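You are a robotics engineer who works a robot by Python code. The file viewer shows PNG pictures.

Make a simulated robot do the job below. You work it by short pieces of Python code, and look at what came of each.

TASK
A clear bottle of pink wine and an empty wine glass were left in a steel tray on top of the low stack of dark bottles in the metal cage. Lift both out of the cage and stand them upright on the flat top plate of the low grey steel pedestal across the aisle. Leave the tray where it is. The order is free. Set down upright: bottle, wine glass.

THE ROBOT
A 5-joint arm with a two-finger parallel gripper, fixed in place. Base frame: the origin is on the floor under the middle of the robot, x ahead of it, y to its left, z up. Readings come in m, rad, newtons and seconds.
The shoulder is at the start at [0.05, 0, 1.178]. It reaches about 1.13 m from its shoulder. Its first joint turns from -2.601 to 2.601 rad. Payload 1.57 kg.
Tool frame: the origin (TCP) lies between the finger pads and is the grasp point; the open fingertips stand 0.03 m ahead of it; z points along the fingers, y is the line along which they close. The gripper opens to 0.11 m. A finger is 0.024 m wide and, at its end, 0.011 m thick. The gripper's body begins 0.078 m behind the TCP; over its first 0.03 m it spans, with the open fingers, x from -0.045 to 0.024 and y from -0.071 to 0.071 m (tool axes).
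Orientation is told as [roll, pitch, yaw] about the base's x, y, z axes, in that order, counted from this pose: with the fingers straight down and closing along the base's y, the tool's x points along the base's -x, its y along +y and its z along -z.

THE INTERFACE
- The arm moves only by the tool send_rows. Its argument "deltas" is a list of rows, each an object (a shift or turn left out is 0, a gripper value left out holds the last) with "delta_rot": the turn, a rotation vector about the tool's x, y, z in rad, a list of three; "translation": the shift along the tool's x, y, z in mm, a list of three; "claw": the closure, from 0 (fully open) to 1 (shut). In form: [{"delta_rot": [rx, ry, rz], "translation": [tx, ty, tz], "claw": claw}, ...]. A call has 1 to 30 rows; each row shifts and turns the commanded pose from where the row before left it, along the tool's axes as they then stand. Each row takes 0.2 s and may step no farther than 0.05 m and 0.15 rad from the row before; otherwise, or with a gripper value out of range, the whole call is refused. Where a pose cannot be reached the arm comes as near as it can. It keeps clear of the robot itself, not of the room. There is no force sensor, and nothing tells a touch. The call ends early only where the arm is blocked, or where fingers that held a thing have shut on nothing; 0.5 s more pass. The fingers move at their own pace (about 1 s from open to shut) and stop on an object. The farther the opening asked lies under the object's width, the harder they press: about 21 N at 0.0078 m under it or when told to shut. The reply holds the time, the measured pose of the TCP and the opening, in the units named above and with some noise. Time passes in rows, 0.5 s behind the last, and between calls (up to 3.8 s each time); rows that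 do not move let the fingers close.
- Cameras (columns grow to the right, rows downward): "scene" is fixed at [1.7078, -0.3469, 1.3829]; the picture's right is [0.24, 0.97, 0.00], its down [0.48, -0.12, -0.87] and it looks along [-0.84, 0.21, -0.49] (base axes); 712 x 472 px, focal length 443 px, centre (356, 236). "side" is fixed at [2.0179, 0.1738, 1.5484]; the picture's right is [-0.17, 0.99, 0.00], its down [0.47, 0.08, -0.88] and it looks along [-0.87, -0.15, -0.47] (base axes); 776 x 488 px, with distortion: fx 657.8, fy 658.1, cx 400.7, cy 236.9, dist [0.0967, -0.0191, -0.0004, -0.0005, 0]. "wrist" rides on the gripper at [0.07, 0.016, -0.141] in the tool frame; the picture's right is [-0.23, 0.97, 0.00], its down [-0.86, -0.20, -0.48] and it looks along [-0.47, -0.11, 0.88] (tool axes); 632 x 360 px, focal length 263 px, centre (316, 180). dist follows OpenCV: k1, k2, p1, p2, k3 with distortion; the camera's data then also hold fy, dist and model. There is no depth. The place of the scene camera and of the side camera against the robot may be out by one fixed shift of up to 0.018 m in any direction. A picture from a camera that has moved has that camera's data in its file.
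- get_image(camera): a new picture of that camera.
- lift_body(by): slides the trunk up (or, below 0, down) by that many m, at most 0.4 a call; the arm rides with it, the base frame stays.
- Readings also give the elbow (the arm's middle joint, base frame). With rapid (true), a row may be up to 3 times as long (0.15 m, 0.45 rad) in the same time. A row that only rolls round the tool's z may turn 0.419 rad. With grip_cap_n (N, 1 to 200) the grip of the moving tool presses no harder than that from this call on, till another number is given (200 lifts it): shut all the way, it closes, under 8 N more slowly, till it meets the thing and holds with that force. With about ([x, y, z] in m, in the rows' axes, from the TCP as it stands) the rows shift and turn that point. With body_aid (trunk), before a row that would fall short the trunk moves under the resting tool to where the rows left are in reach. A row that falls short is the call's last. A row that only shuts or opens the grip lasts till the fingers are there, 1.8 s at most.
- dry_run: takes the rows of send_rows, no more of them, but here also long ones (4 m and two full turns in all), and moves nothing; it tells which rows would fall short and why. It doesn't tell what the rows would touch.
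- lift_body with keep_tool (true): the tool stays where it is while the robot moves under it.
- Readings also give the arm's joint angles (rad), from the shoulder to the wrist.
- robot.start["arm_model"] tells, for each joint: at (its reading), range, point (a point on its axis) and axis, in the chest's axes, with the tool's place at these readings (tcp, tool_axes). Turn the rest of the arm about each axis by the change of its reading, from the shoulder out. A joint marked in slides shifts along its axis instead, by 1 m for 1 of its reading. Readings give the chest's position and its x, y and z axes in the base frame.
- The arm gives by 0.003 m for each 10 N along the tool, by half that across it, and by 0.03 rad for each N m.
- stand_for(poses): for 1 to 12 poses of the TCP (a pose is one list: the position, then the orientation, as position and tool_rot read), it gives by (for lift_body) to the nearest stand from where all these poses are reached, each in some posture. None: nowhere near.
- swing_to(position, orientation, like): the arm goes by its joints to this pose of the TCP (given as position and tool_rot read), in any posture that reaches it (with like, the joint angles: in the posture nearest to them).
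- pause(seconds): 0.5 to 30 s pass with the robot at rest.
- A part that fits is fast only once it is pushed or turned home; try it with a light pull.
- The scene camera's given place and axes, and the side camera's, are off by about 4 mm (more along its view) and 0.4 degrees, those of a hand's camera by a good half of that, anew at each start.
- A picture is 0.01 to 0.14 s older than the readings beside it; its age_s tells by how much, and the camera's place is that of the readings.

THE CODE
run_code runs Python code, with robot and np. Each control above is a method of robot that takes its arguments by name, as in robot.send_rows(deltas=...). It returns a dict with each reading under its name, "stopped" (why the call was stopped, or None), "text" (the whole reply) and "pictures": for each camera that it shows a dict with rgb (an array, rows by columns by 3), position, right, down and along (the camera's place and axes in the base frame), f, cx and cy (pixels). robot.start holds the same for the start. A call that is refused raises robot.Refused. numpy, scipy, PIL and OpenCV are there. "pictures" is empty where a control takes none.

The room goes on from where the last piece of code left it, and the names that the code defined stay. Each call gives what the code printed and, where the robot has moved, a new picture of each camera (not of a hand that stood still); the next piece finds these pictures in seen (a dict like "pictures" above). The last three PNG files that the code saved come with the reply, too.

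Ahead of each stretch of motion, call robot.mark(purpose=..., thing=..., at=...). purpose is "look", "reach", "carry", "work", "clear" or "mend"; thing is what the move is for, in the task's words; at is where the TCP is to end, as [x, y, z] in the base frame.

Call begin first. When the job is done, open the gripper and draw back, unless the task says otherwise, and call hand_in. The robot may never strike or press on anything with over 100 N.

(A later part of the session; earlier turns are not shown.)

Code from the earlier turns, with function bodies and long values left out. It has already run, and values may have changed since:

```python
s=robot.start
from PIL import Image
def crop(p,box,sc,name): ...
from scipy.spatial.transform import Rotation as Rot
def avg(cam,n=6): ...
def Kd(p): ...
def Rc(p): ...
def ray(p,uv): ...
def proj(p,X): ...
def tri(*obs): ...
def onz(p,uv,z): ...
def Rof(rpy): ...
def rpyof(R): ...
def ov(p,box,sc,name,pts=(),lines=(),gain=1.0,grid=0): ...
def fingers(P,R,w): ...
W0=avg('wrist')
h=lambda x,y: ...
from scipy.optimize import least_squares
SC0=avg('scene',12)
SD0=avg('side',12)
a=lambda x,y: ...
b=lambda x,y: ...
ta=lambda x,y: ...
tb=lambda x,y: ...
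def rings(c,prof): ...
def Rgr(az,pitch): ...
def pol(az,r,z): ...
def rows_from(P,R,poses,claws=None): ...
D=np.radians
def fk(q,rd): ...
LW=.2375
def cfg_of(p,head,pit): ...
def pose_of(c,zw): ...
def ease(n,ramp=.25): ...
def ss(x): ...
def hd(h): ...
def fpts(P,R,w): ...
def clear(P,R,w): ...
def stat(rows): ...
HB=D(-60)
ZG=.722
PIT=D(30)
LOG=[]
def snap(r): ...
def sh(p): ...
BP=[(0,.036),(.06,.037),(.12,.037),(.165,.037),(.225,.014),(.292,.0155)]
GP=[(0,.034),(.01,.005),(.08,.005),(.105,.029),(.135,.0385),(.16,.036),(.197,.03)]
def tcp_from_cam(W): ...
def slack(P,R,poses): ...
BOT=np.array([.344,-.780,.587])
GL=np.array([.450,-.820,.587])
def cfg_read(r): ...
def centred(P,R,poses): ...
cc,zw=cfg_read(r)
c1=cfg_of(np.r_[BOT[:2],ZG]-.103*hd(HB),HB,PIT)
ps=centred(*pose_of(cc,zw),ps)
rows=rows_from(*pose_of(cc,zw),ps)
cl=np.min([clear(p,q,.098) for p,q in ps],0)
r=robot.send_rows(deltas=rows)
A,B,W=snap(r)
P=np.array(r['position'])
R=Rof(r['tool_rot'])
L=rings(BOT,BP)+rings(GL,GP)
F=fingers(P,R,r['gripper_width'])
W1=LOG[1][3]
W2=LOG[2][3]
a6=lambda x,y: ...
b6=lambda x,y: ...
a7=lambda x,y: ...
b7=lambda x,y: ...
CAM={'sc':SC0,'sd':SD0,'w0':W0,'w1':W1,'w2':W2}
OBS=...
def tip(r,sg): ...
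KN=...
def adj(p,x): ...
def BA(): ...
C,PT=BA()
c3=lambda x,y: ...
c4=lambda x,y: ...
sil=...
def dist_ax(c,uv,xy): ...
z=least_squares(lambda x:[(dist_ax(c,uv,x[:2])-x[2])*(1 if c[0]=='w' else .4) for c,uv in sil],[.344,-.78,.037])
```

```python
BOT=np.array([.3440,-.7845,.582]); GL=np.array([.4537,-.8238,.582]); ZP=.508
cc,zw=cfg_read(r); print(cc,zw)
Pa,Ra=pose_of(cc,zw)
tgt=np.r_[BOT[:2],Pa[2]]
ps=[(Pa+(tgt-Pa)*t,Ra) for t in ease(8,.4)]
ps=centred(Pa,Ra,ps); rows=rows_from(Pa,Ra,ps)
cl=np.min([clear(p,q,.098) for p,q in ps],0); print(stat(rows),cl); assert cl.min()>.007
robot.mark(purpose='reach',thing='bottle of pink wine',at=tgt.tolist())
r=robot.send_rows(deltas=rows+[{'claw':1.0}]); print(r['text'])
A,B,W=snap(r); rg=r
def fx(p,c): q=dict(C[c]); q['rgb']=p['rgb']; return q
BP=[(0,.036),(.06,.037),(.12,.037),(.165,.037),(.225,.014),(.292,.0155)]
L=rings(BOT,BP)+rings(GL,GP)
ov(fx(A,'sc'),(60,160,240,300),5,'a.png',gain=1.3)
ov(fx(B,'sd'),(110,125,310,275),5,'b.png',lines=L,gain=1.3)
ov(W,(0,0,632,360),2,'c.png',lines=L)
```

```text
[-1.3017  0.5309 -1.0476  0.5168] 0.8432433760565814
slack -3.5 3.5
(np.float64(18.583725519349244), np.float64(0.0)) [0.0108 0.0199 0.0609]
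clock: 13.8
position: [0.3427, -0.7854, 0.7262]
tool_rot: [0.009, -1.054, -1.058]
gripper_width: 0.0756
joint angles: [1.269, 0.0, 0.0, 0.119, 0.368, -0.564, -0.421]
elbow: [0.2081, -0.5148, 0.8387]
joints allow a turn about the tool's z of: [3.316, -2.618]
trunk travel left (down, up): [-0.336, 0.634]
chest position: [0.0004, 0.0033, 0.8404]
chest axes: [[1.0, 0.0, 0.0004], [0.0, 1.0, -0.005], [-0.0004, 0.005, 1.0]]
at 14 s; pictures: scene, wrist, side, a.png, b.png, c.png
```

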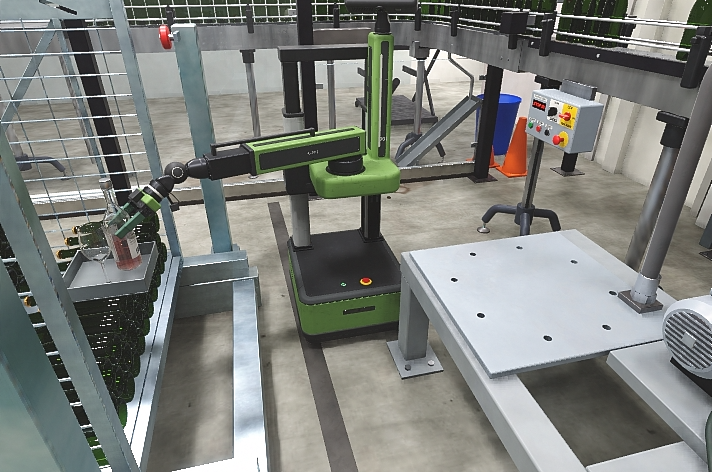

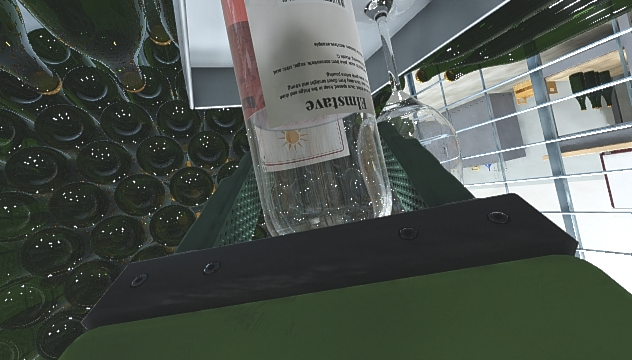

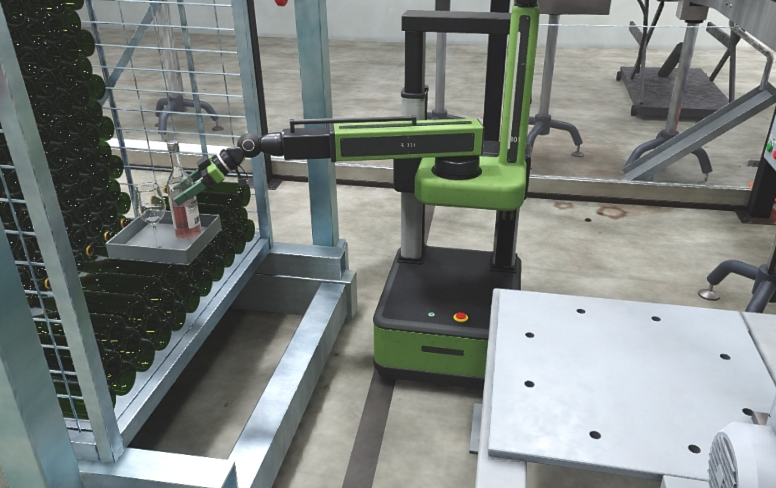

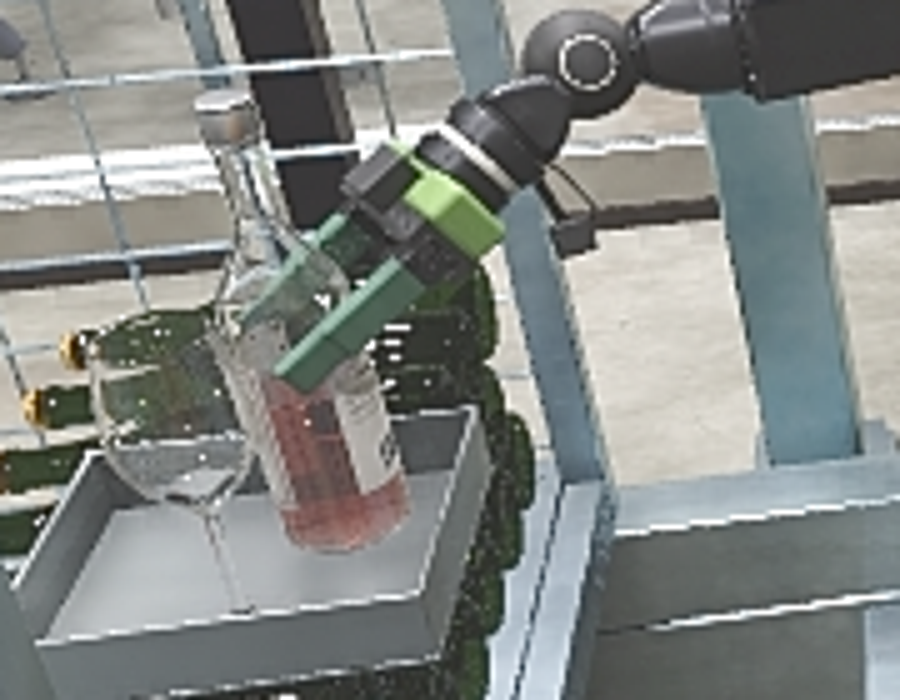

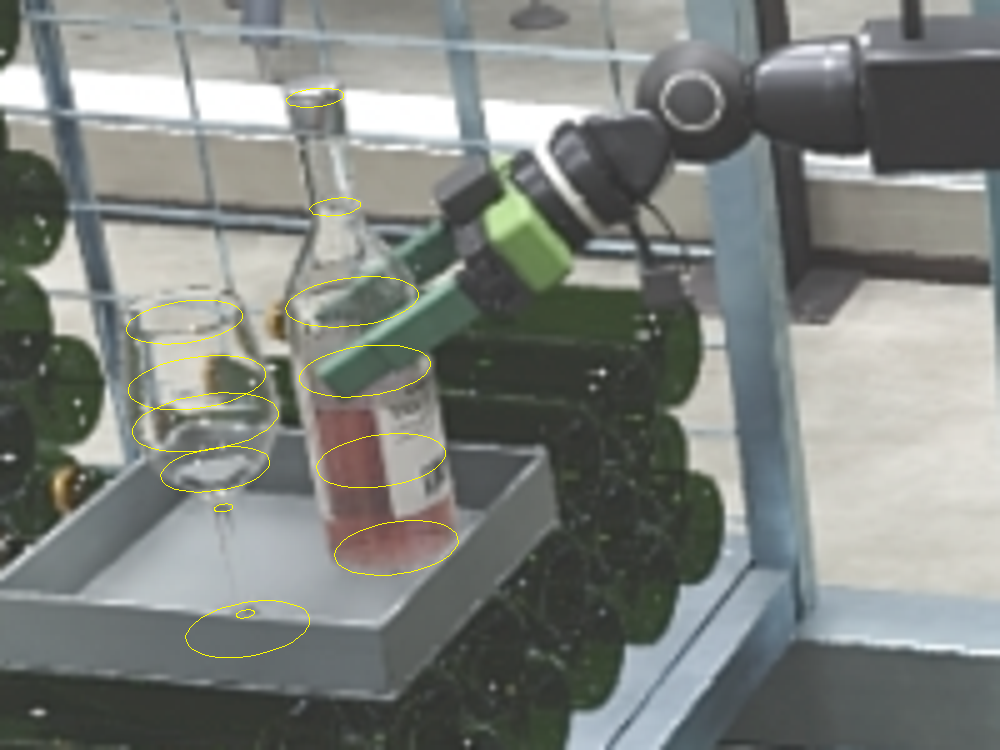

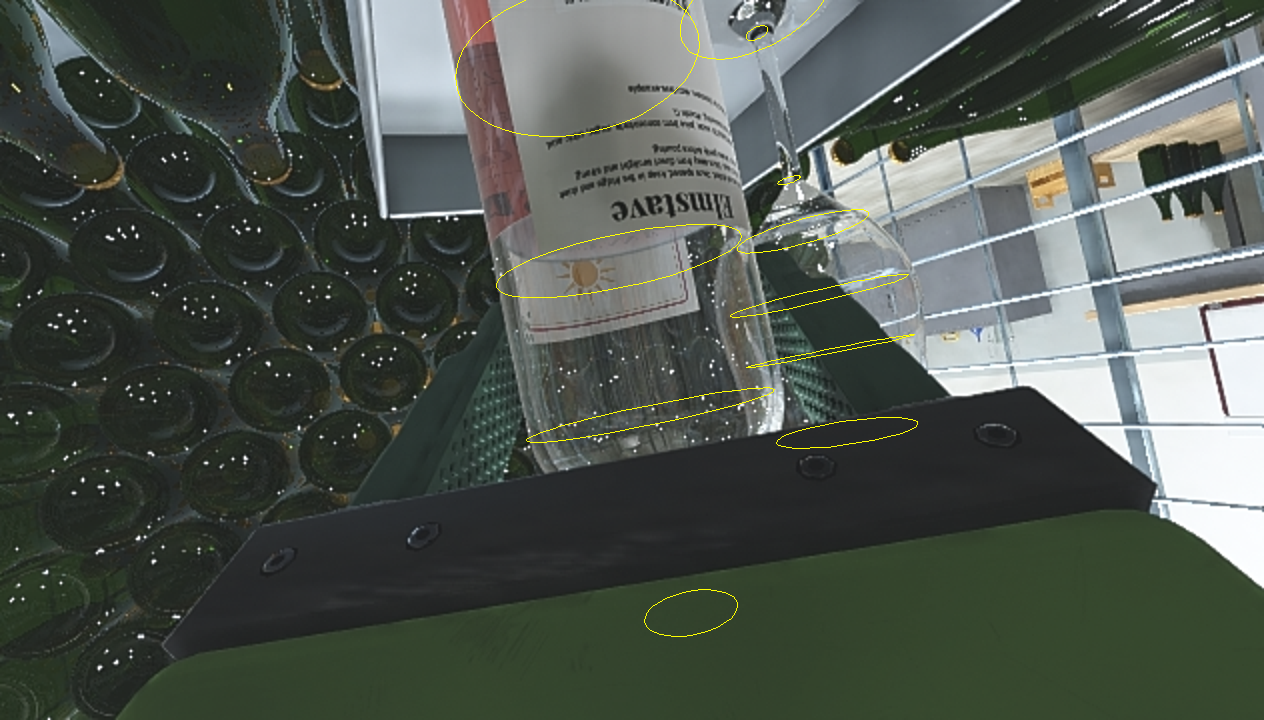

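```python
AZB=D(40); PB=pol(AZB,.85,ZP+.143); print(PB)
robot.mark(purpose='carry',thing='bottle of pink wine',at=PB.tolist())
r=robot.lift_body(by=.08); print(r['text'])
A,B,W=snap(r)
BP=[(0,.0365),(.06,.038),(.12,.038),(.165,.038),(.225,.014),(.298,.0155)]
def held(r,rg,base,prof):
    Pg,Rg=np.array(rg['position']),Rof(rg['tool_rot']);P,R=np.array(r['position']),Rof(r['tool_rot'])
    return [P+(l-Pg)@Rg@R.T for l in rings(base,prof)]
L=held(r,rg,BOT,BP)
ov(fx(A,'sc'),(60,130,240,300),5,'a.png',lines=L,gain=1.3)
ov(fx(B,'sd'),(110,95,310,275),5,'b.png',lines=L,gain=1.3)
ov(W,(0,0,632,360),2,'c.png',lines=L)
```

```text
[0.7011 0.5464 0.651 ]
clock: 15.8
position: [0.3434, -0.7855, 0.806]
tool_rot: [0.006, -1.053, -1.055]
gripper_width: 0.0364
joint angles: [1.267, 0.0, 0.0, 0.119, 0.361, -0.562, -0.415]
elbow: [0.2107, -0.5163, 0.9225]
trunk travel left (down, up): [-0.416, 0.554]
chest position: [-0.0011, 0.0045, 0.9217]
chest axes: [[1.0, 0.0, 0.0002], [0.0, 1.0, -0.0049], [-0.0002, 0.0049, 1.0]]
stopped: the held thing left the tool; the commanded pose is now the measured one
at 16 s; pictures: scene, wrist, side, a.png, b.png, c.png
```

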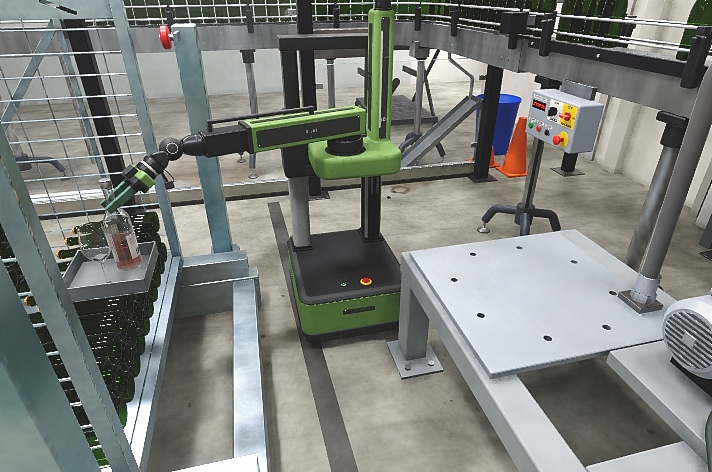

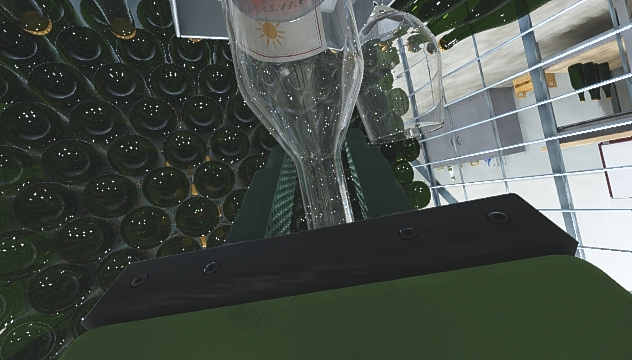

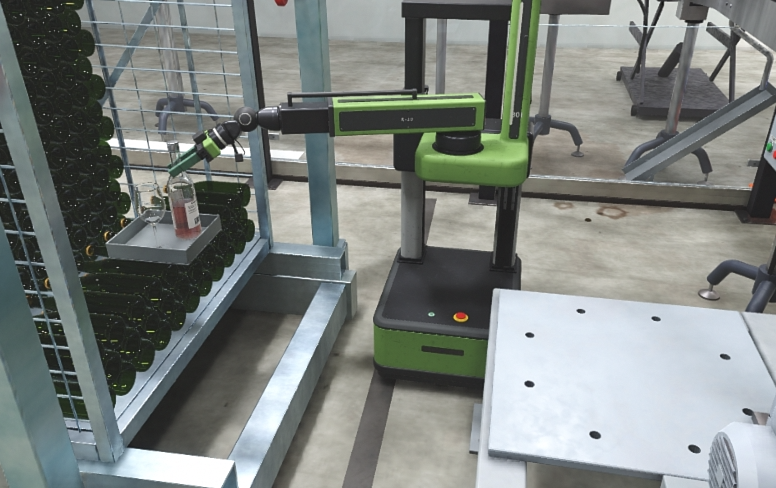

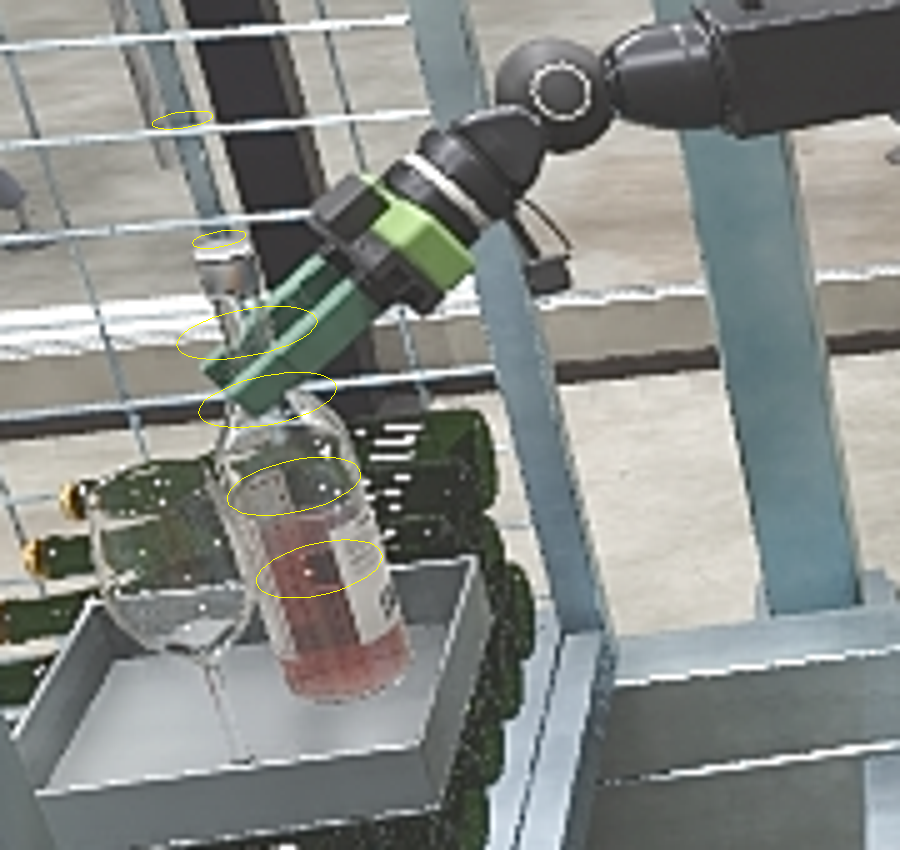

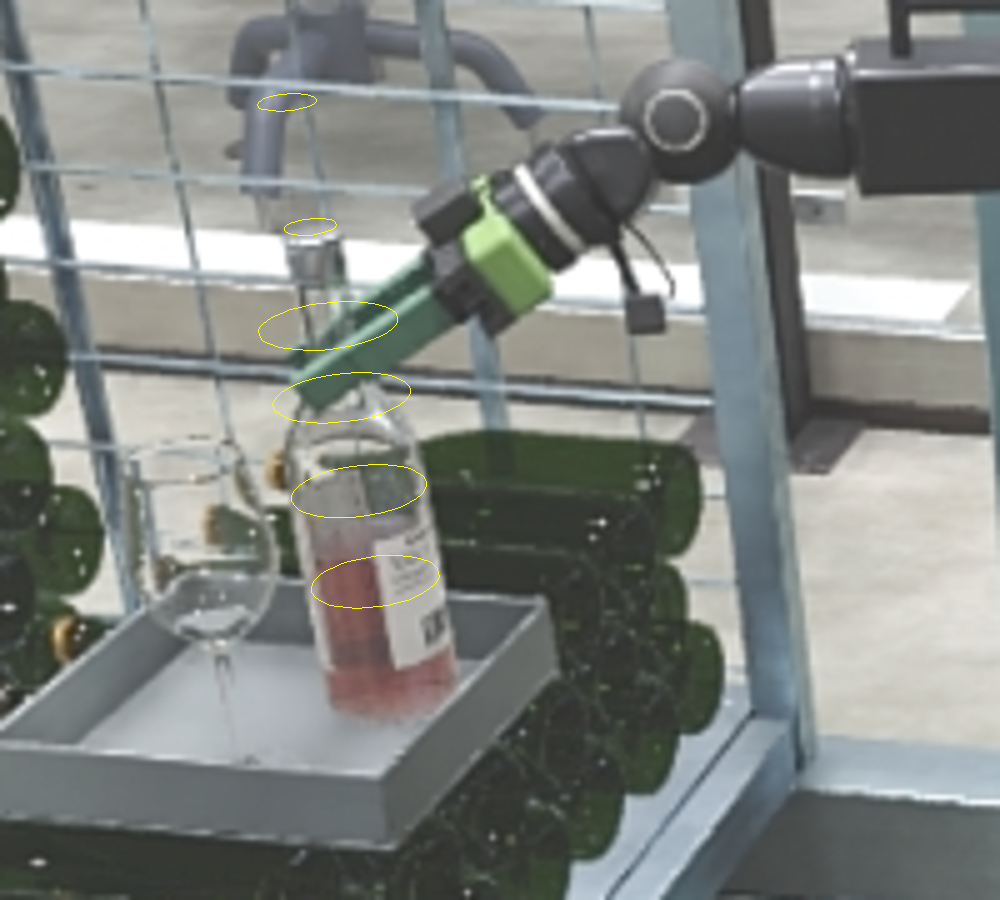

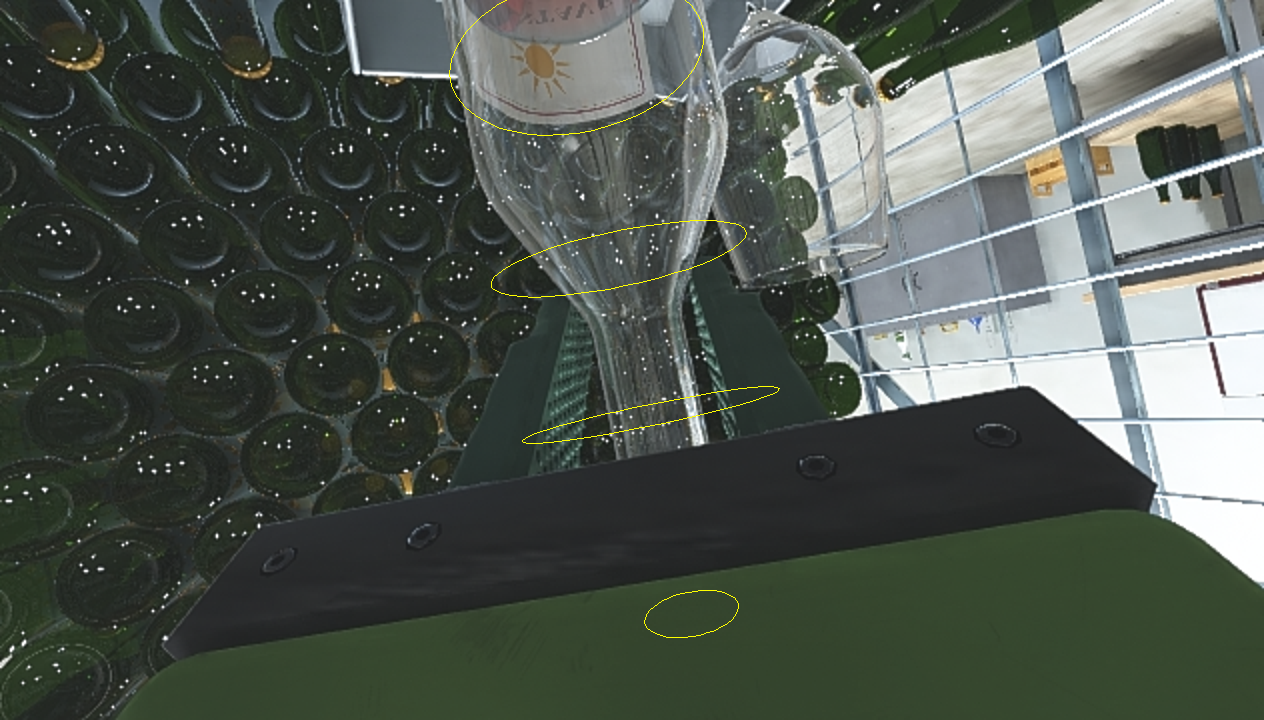

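```python
W3=W
ov(W3,(260,90,400,240),7,'c.png',gain=1.5,lines=rings(BOT,[(.2,.02),(.215,.015),(.23,.0135),(.25,.0135)]))
CP=[(.23,.0135),(.25,.0135),(.273,.0157),(.298,.0157)]
ov(C['sd'],(160,135,190,175),24,'b.png',lines=rings(BOT,CP))
ov(C['sc'],(92,170,122,210),24,'a.png',lines=rings(BOT,CP))
```

```text
at 16 s; pictures: c.png, b.png, a.png
```

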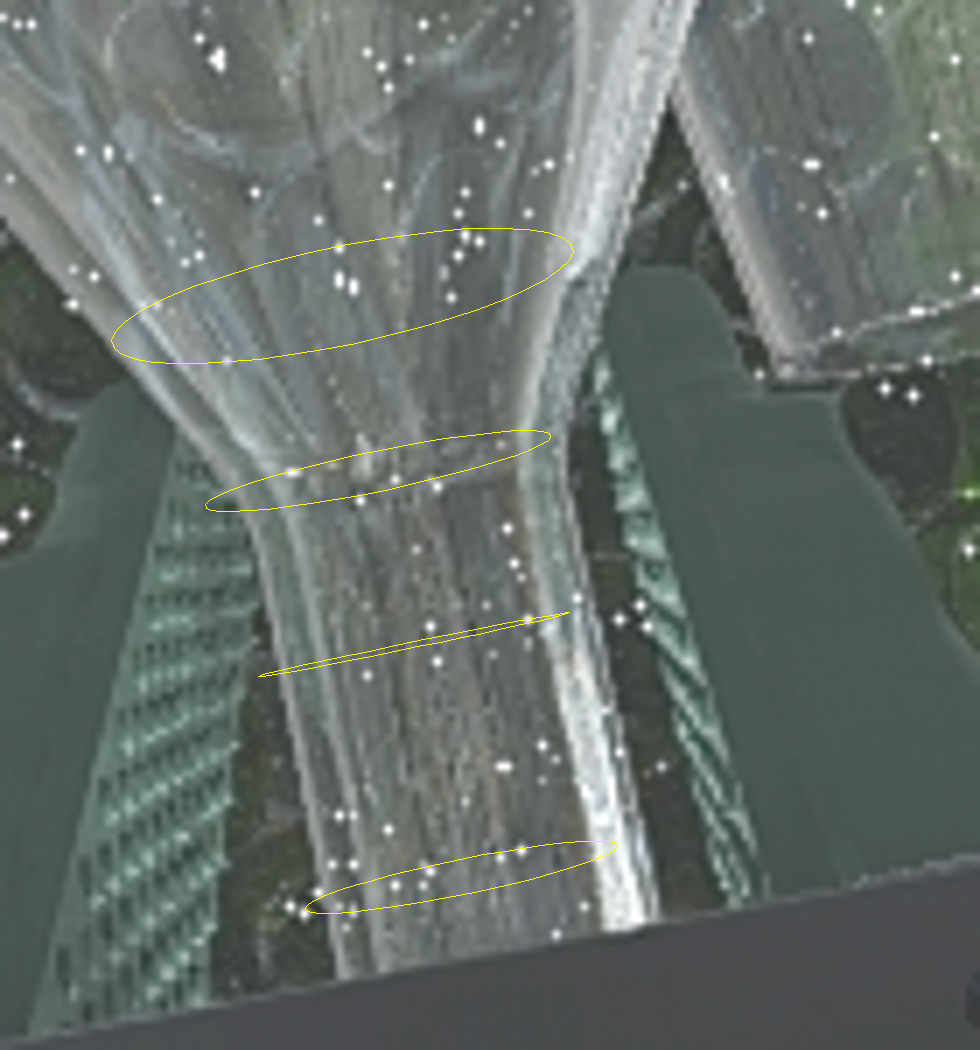

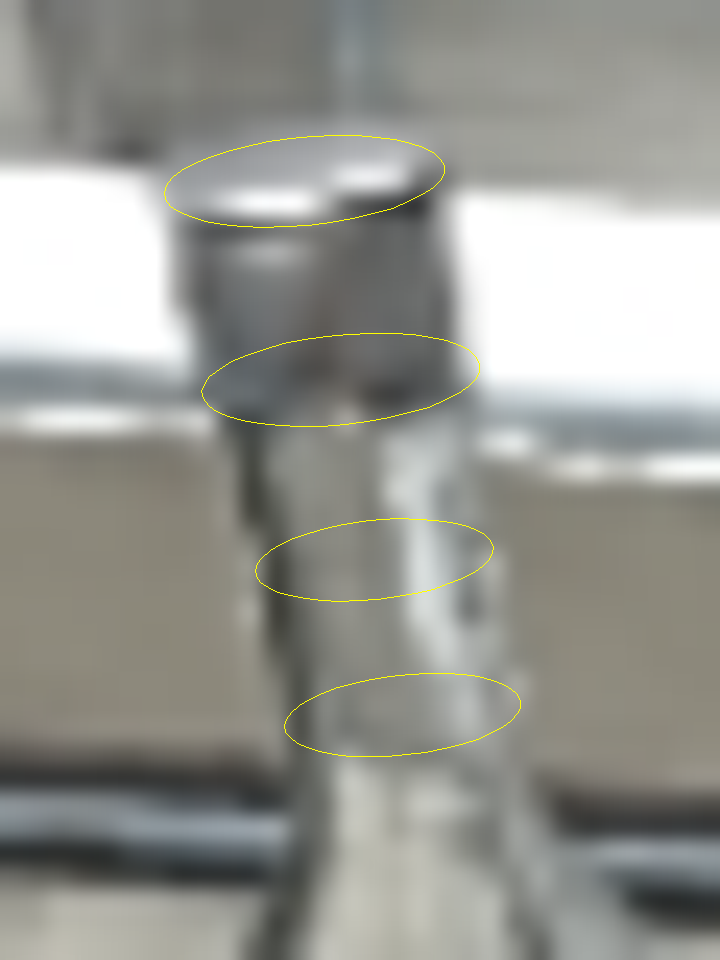

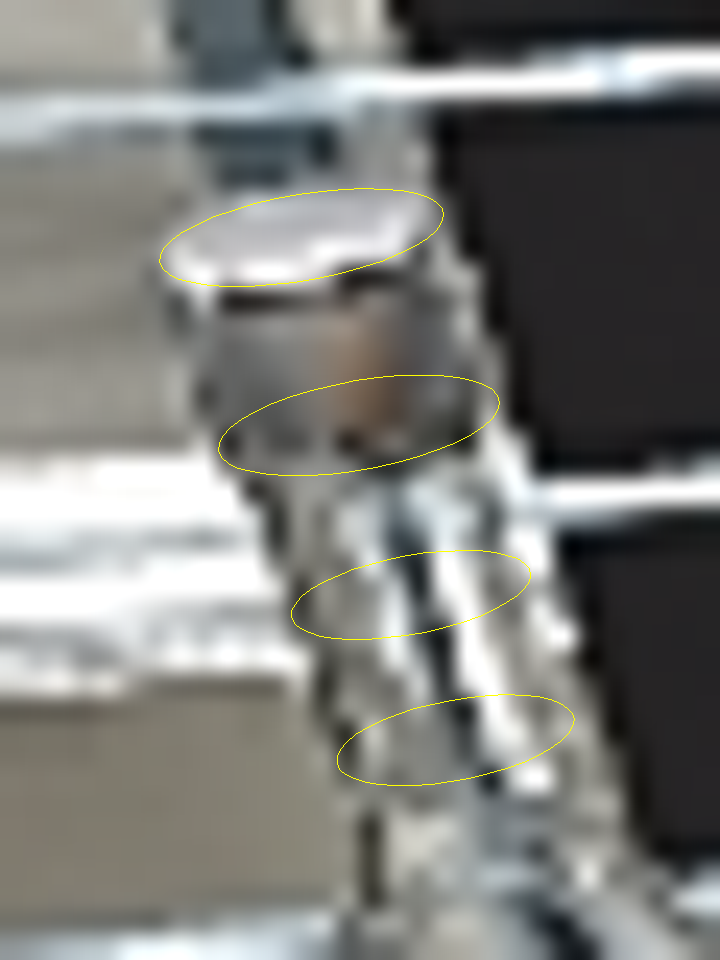

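```python
cc,zw=cfg_read(r); Pa,Ra=pose_of(cc,zw); print(cc,zw)
BXY=np.array([.3433,-.7853]); H2=D(-54)
ps=[]
for t in ease(11,.35):
    h=cc[2]+(H2-cc[2])*t; pit=cc[3]*(1-t); xy=Pa[:2]+(BXY-Pa[:2])*t
    ps.append((np.r_[xy,zw-LW*np.sin(pit)],Rgr(h,pit)))
ps=centred(Pa,Ra,ps); rows=rows_from(Pa,Ra,ps); print(stat(rows))
robot.mark(purpose='mend',thing='bottle of pink wine',at=[float(BXY[0]),float(BXY[1]),.841])
r=robot.send_rows(deltas=[{'claw':.45}]+rows); print(r['text'],ps[-1][0])
A,B,W=snap(r)
P=np.array(r['position']);R=Rof(r['tool_rot']); print(R)
L=rings(BOT,CP); F=fingers(P,R,r['gripper_width'])
ov(fx(A,'sc'),(60,130,240,300),5,'a.png',lines=F,gain=1.3)
ov(fx(B,'sd'),(110,95,310,275),5,'b.png',lines=F,gain=1.3)
ov(W,(180,0,430,180),5,'c.png',lines=L,gain=1.3)
```

```text
[-1.2667  0.6359 -1.0481  0.5178] 0.9235524379988255
slack -3.5 4.5
(np.float64(14.677541085059497), np.float64(0.06414688272869751))
clock: 19.7
position: [0.3429, -0.7846, 0.9249]
tool_rot: [1.671, -1.567, -2.618]
gripper_width: 0.0602
joint angles: [1.318, 0.0, 0.0, 0.094, 1.56, -0.37, -1.555]
elbow: [0.1789, -0.4994, 0.9167]
joints allow a turn about the tool's z of: [4.538, -1.396]
trunk travel left (down, up): [-0.416, 0.554]
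chest position: [-0.0011, 0.0045, 0.9217]
chest axes: [[1.0, 0.0, 0.0002], [0.0, 1.0, -0.0048], [-0.0002, 0.0048, 1.0]] [ 0.3433 -0.7853  0.9241]
[[ 0.0033  0.8117  0.5841]
 [ 0.0019  0.5841 -0.8117]
 [-1.      0.0038  0.0004]]
at 20 s; pictures: scene, wrist, side, a.png, b.png, c.png
```

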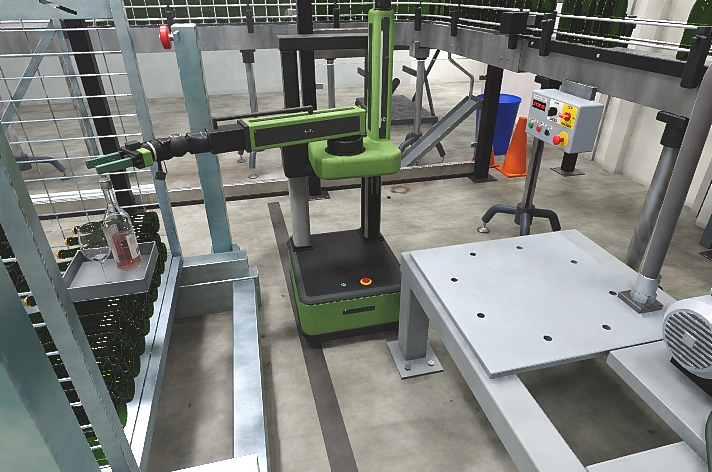

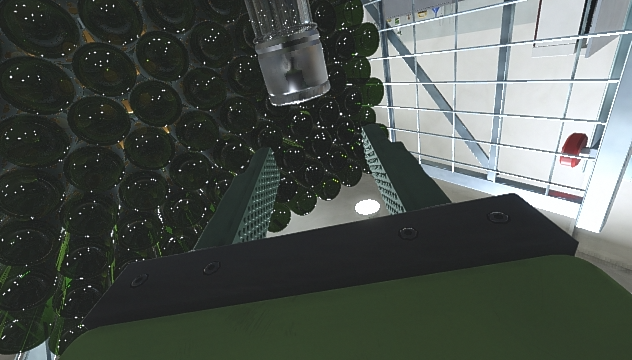

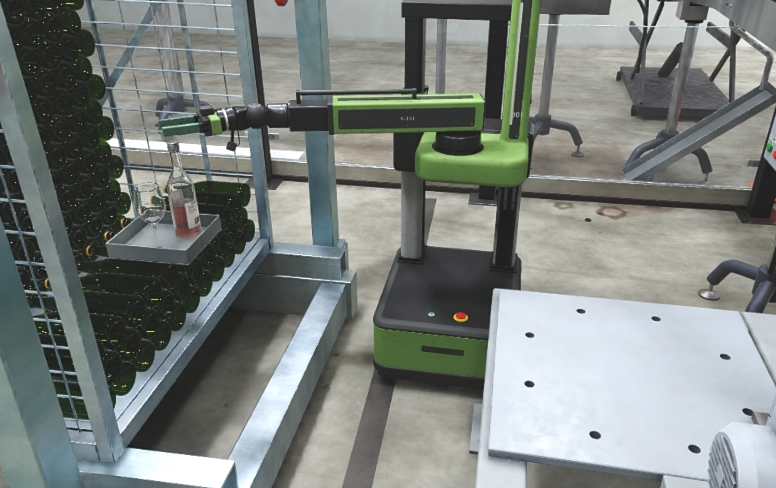

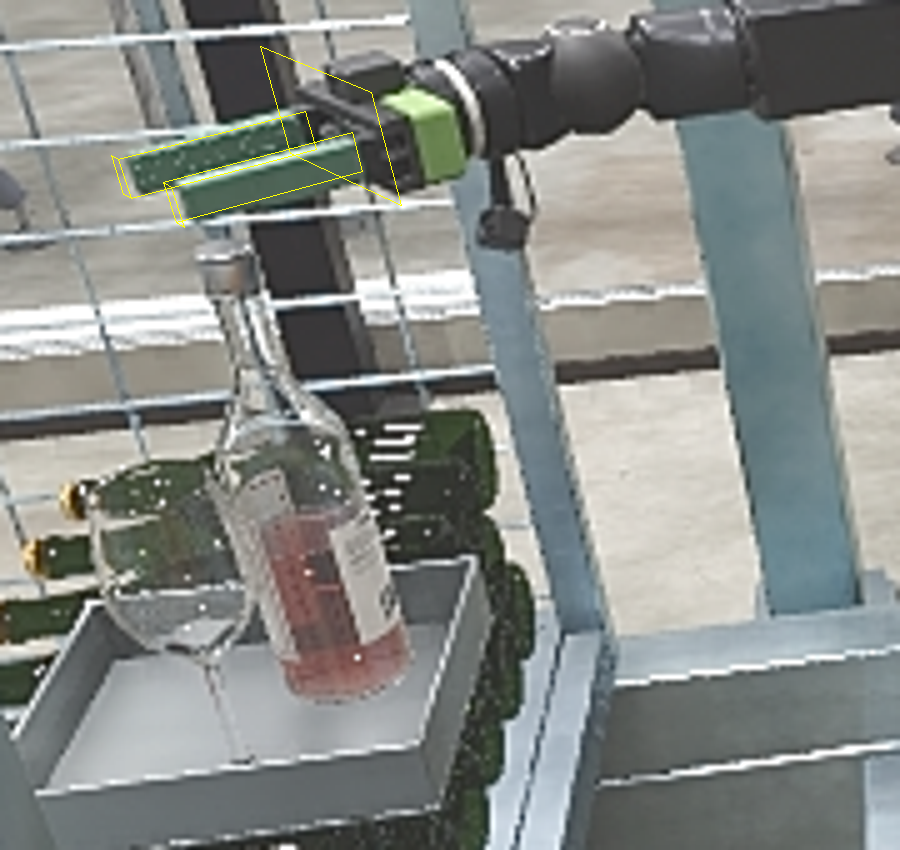

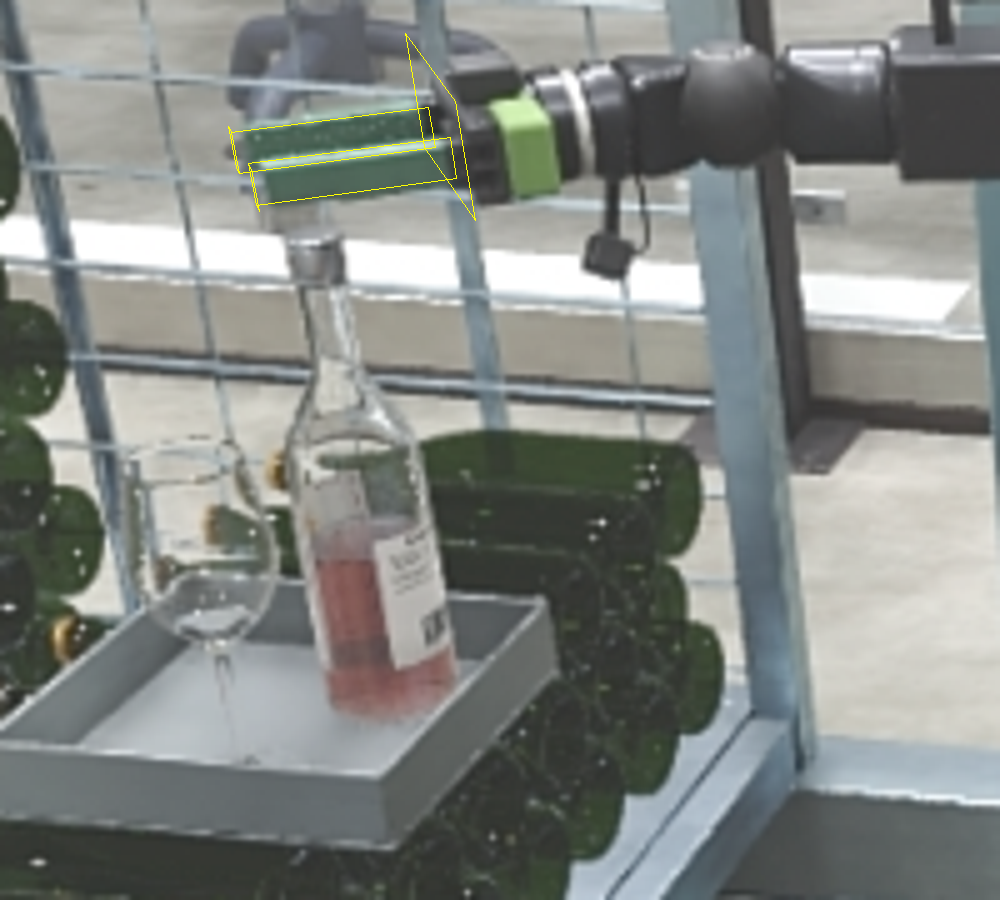

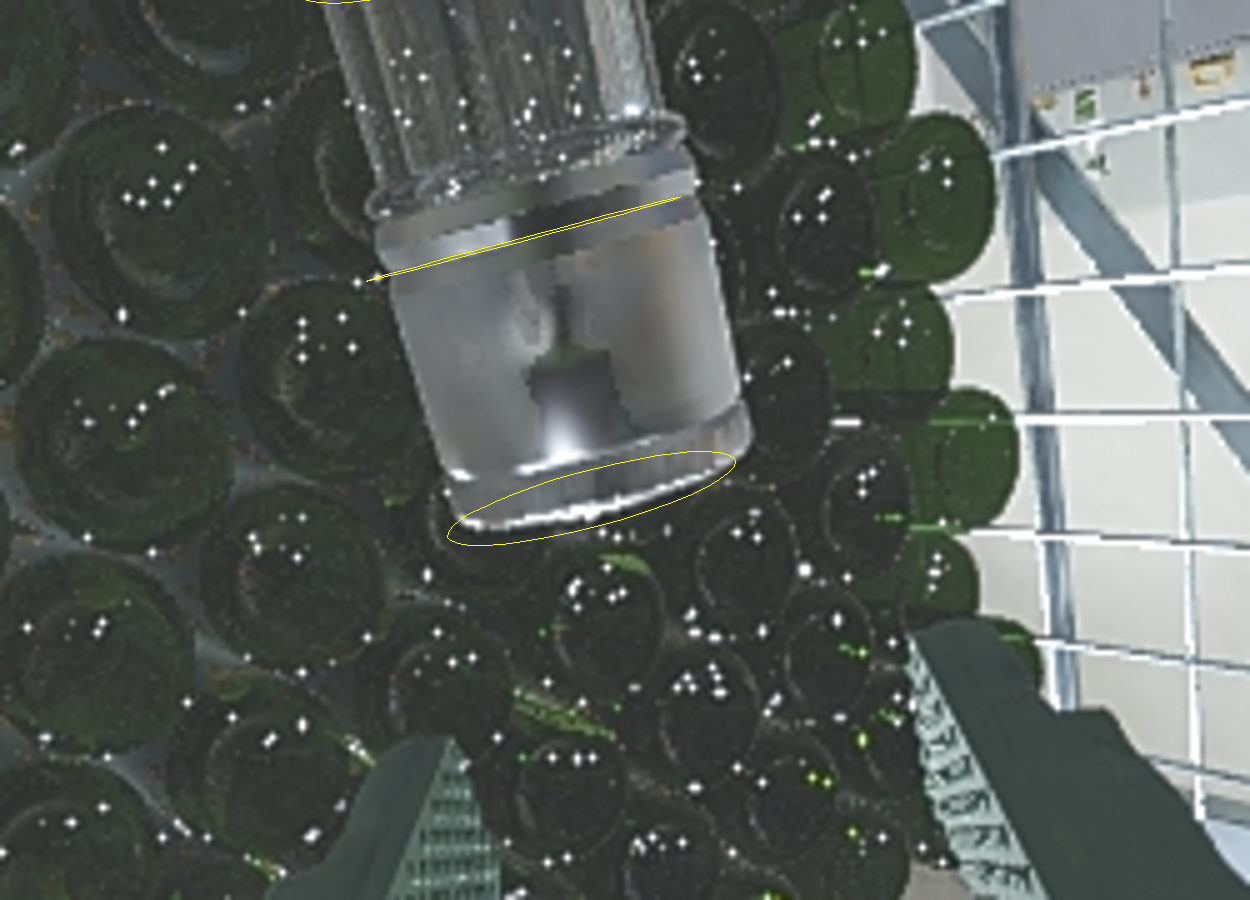

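```python
robot.mark(purpose='mend',thing='bottle of pink wine',at=[float(BXY[0]),float(BXY[1]),.831])
r=robot.lift_body(by=-.093); print(r['text'])
r=robot.send_rows(deltas=[{'claw':1.0}],grip_cap_n=200); print(r['text']); rg=r
A,B,W=snap(r); Wg=W
P=np.array(r['position']);R=Rof(r['tool_rot']); F=fingers(P,R,r['gripper_width'])
ov(fx(B,'sd'),(130,115,270,255),7,'b.png',gain=1.3)
ov(W,(200,40,450,260),5,'c.png',lines=F,gain=1.3)
```

```text
clock: 21.2
position: [0.3416, -0.7847, 0.8312]
tool_rot: [0.716, -1.569, -1.664]
gripper_width: 0.0602
joint angles: [1.319, 0.0, 0.0, 0.094, 1.553, -0.372, -1.548]
elbow: [0.1769, -0.4993, 0.8278]
trunk travel left (down, up): [-0.323, 0.647]
chest position: [-0.0014, 0.0048, 0.8289]
chest axes: [[1.0, 0.0, 0.0002], [0.0, 1.0, -0.0049], [-0.0002, 0.0049, 1.0]]
clock: 22.5
position: [0.342, -0.7847, 0.8313]
tool_rot: [0.514, -1.567, -1.46]
gripper_width: 0.0279
joint angles: [1.318, 0.0, 0.0, 0.094, 1.55, -0.372, -1.546]
elbow: [0.1801, -0.4983, 0.828]
joints allow a turn about the tool's z of: [4.538, -1.396]
trunk travel left (down, up): [-0.323, 0.647]
chest position: [-0.0014, 0.0049, 0.8291]
chest axes: [[1.0, 0.0, 0.0002], [0.0, 1.0, -0.005], [-0.0002, 0.005, 1.0]]
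at 23 s; pictures: scene, wrist, side, b.png, c.png
```

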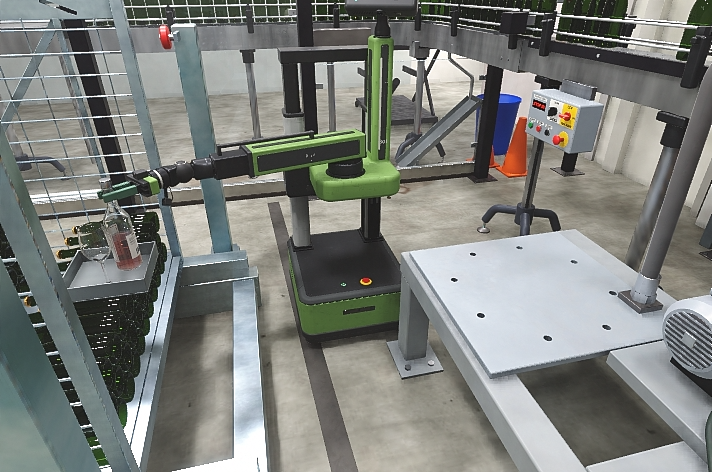

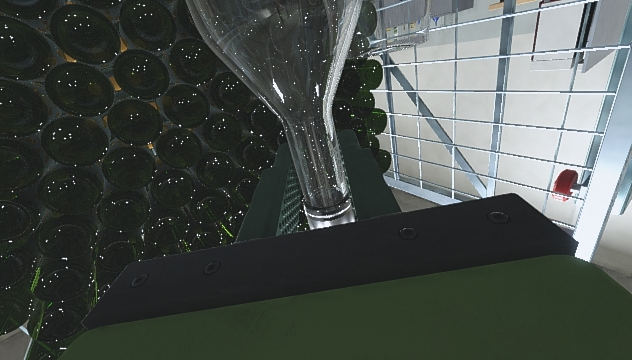

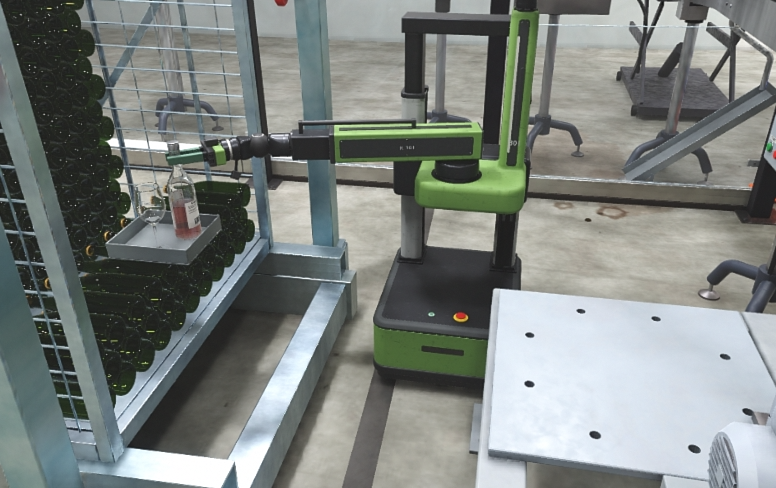

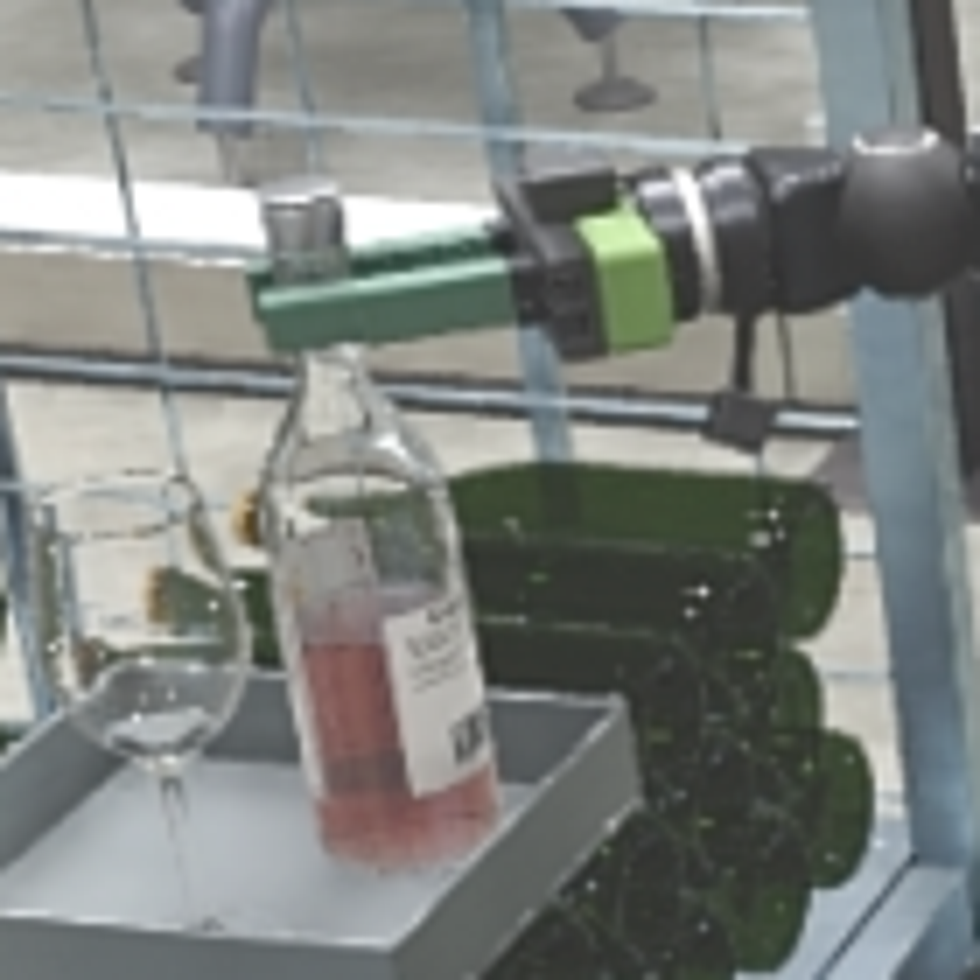

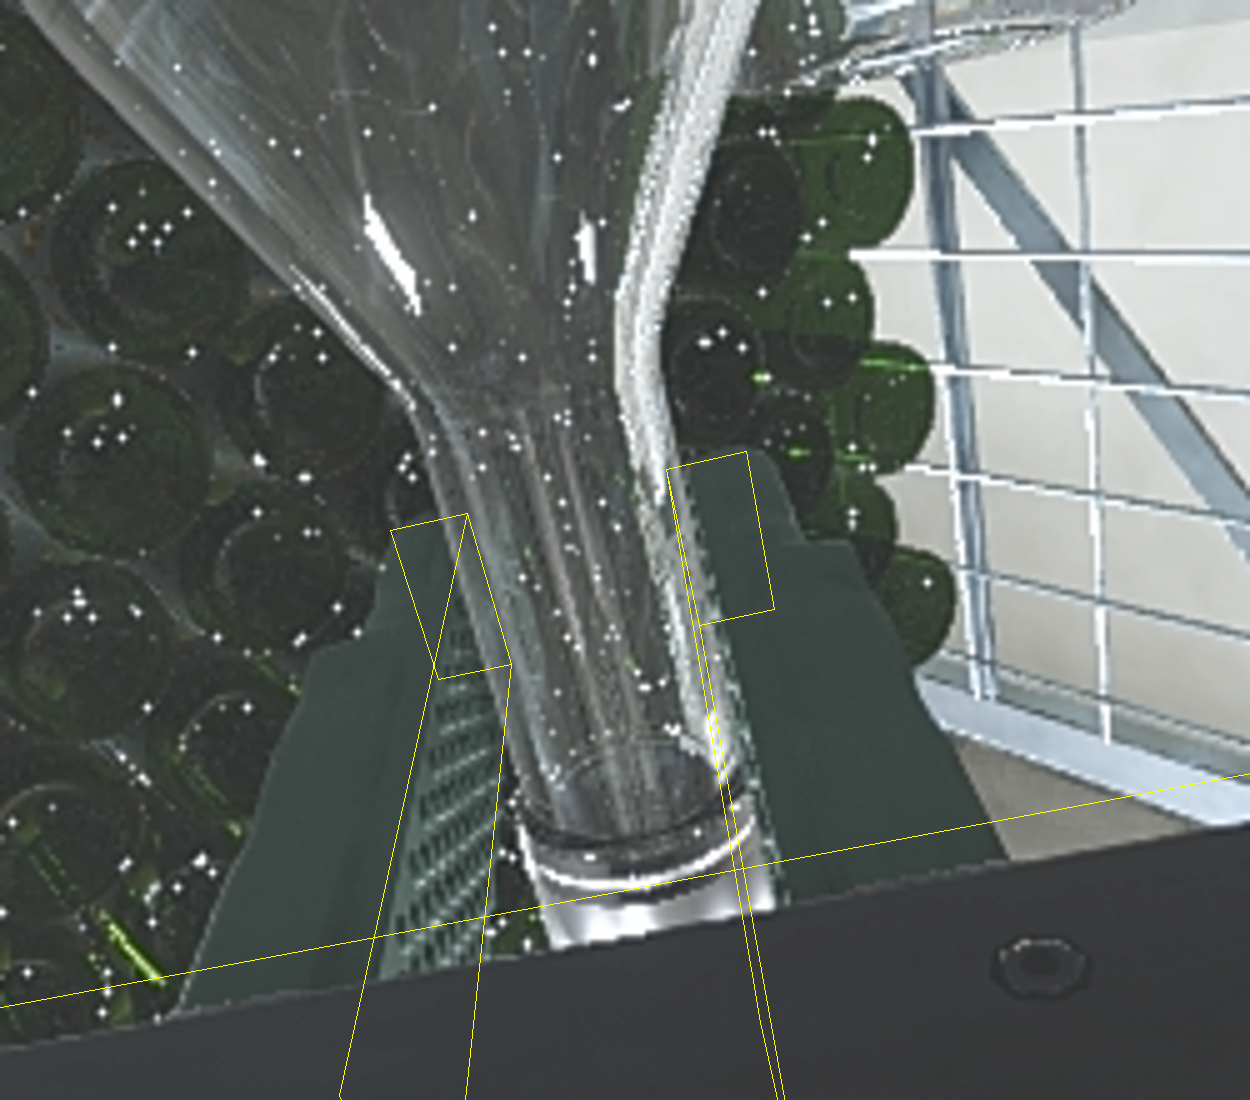

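```python
PB=pol(AZB,.86,ZP+.252)
robot.mark(purpose='carry',thing='bottle of pink wine',at=PB.tolist())
Bg=B
r=robot.lift_body(by=.02); print(r['text'])
A,B,W=snap(r); print(Rof(r['tool_rot']))
def pair(p,q,box,sc,name,**k):
    i,j=ov(p,box,sc,None,**k),ov(q,box,sc,None,**k); im=Image.new('RGB',(i.width*2,i.height));im.paste(i,(0,0));im.paste(j,(i.width,0));im.save(name)
pair(Bg,B,(140,125,230,255),7,'b.png',gain=1.3)
pair(Wg,W,(240,60,400,250),4,'c.png',gain=1.3)
```

```text
clock: 23.5
position: [0.3419, -0.7841, 0.8505]
tool_rot: [0.638, -1.569, -1.585]
gripper_width: 0.0279
joint angles: [1.319, 0.0, 0.0, 0.094, 1.557, -0.372, -1.553]
elbow: [0.178, -0.4987, 0.849]
trunk travel left (down, up): [-0.343, 0.627]
chest position: [-0.0001, 0.002, 0.8496]
chest axes: [[1.0, 0.0, -0.0001], [0.0, 1.0, -0.0042], [0.0001, 0.0042, 1.0]]
[[ 0.      0.8117  0.5841]
 [ 0.0018  0.5841 -0.8117]
 [-1.      0.0011 -0.0014]]
at 23 s; pictures: scene, wrist, side, b.png, c.png
```

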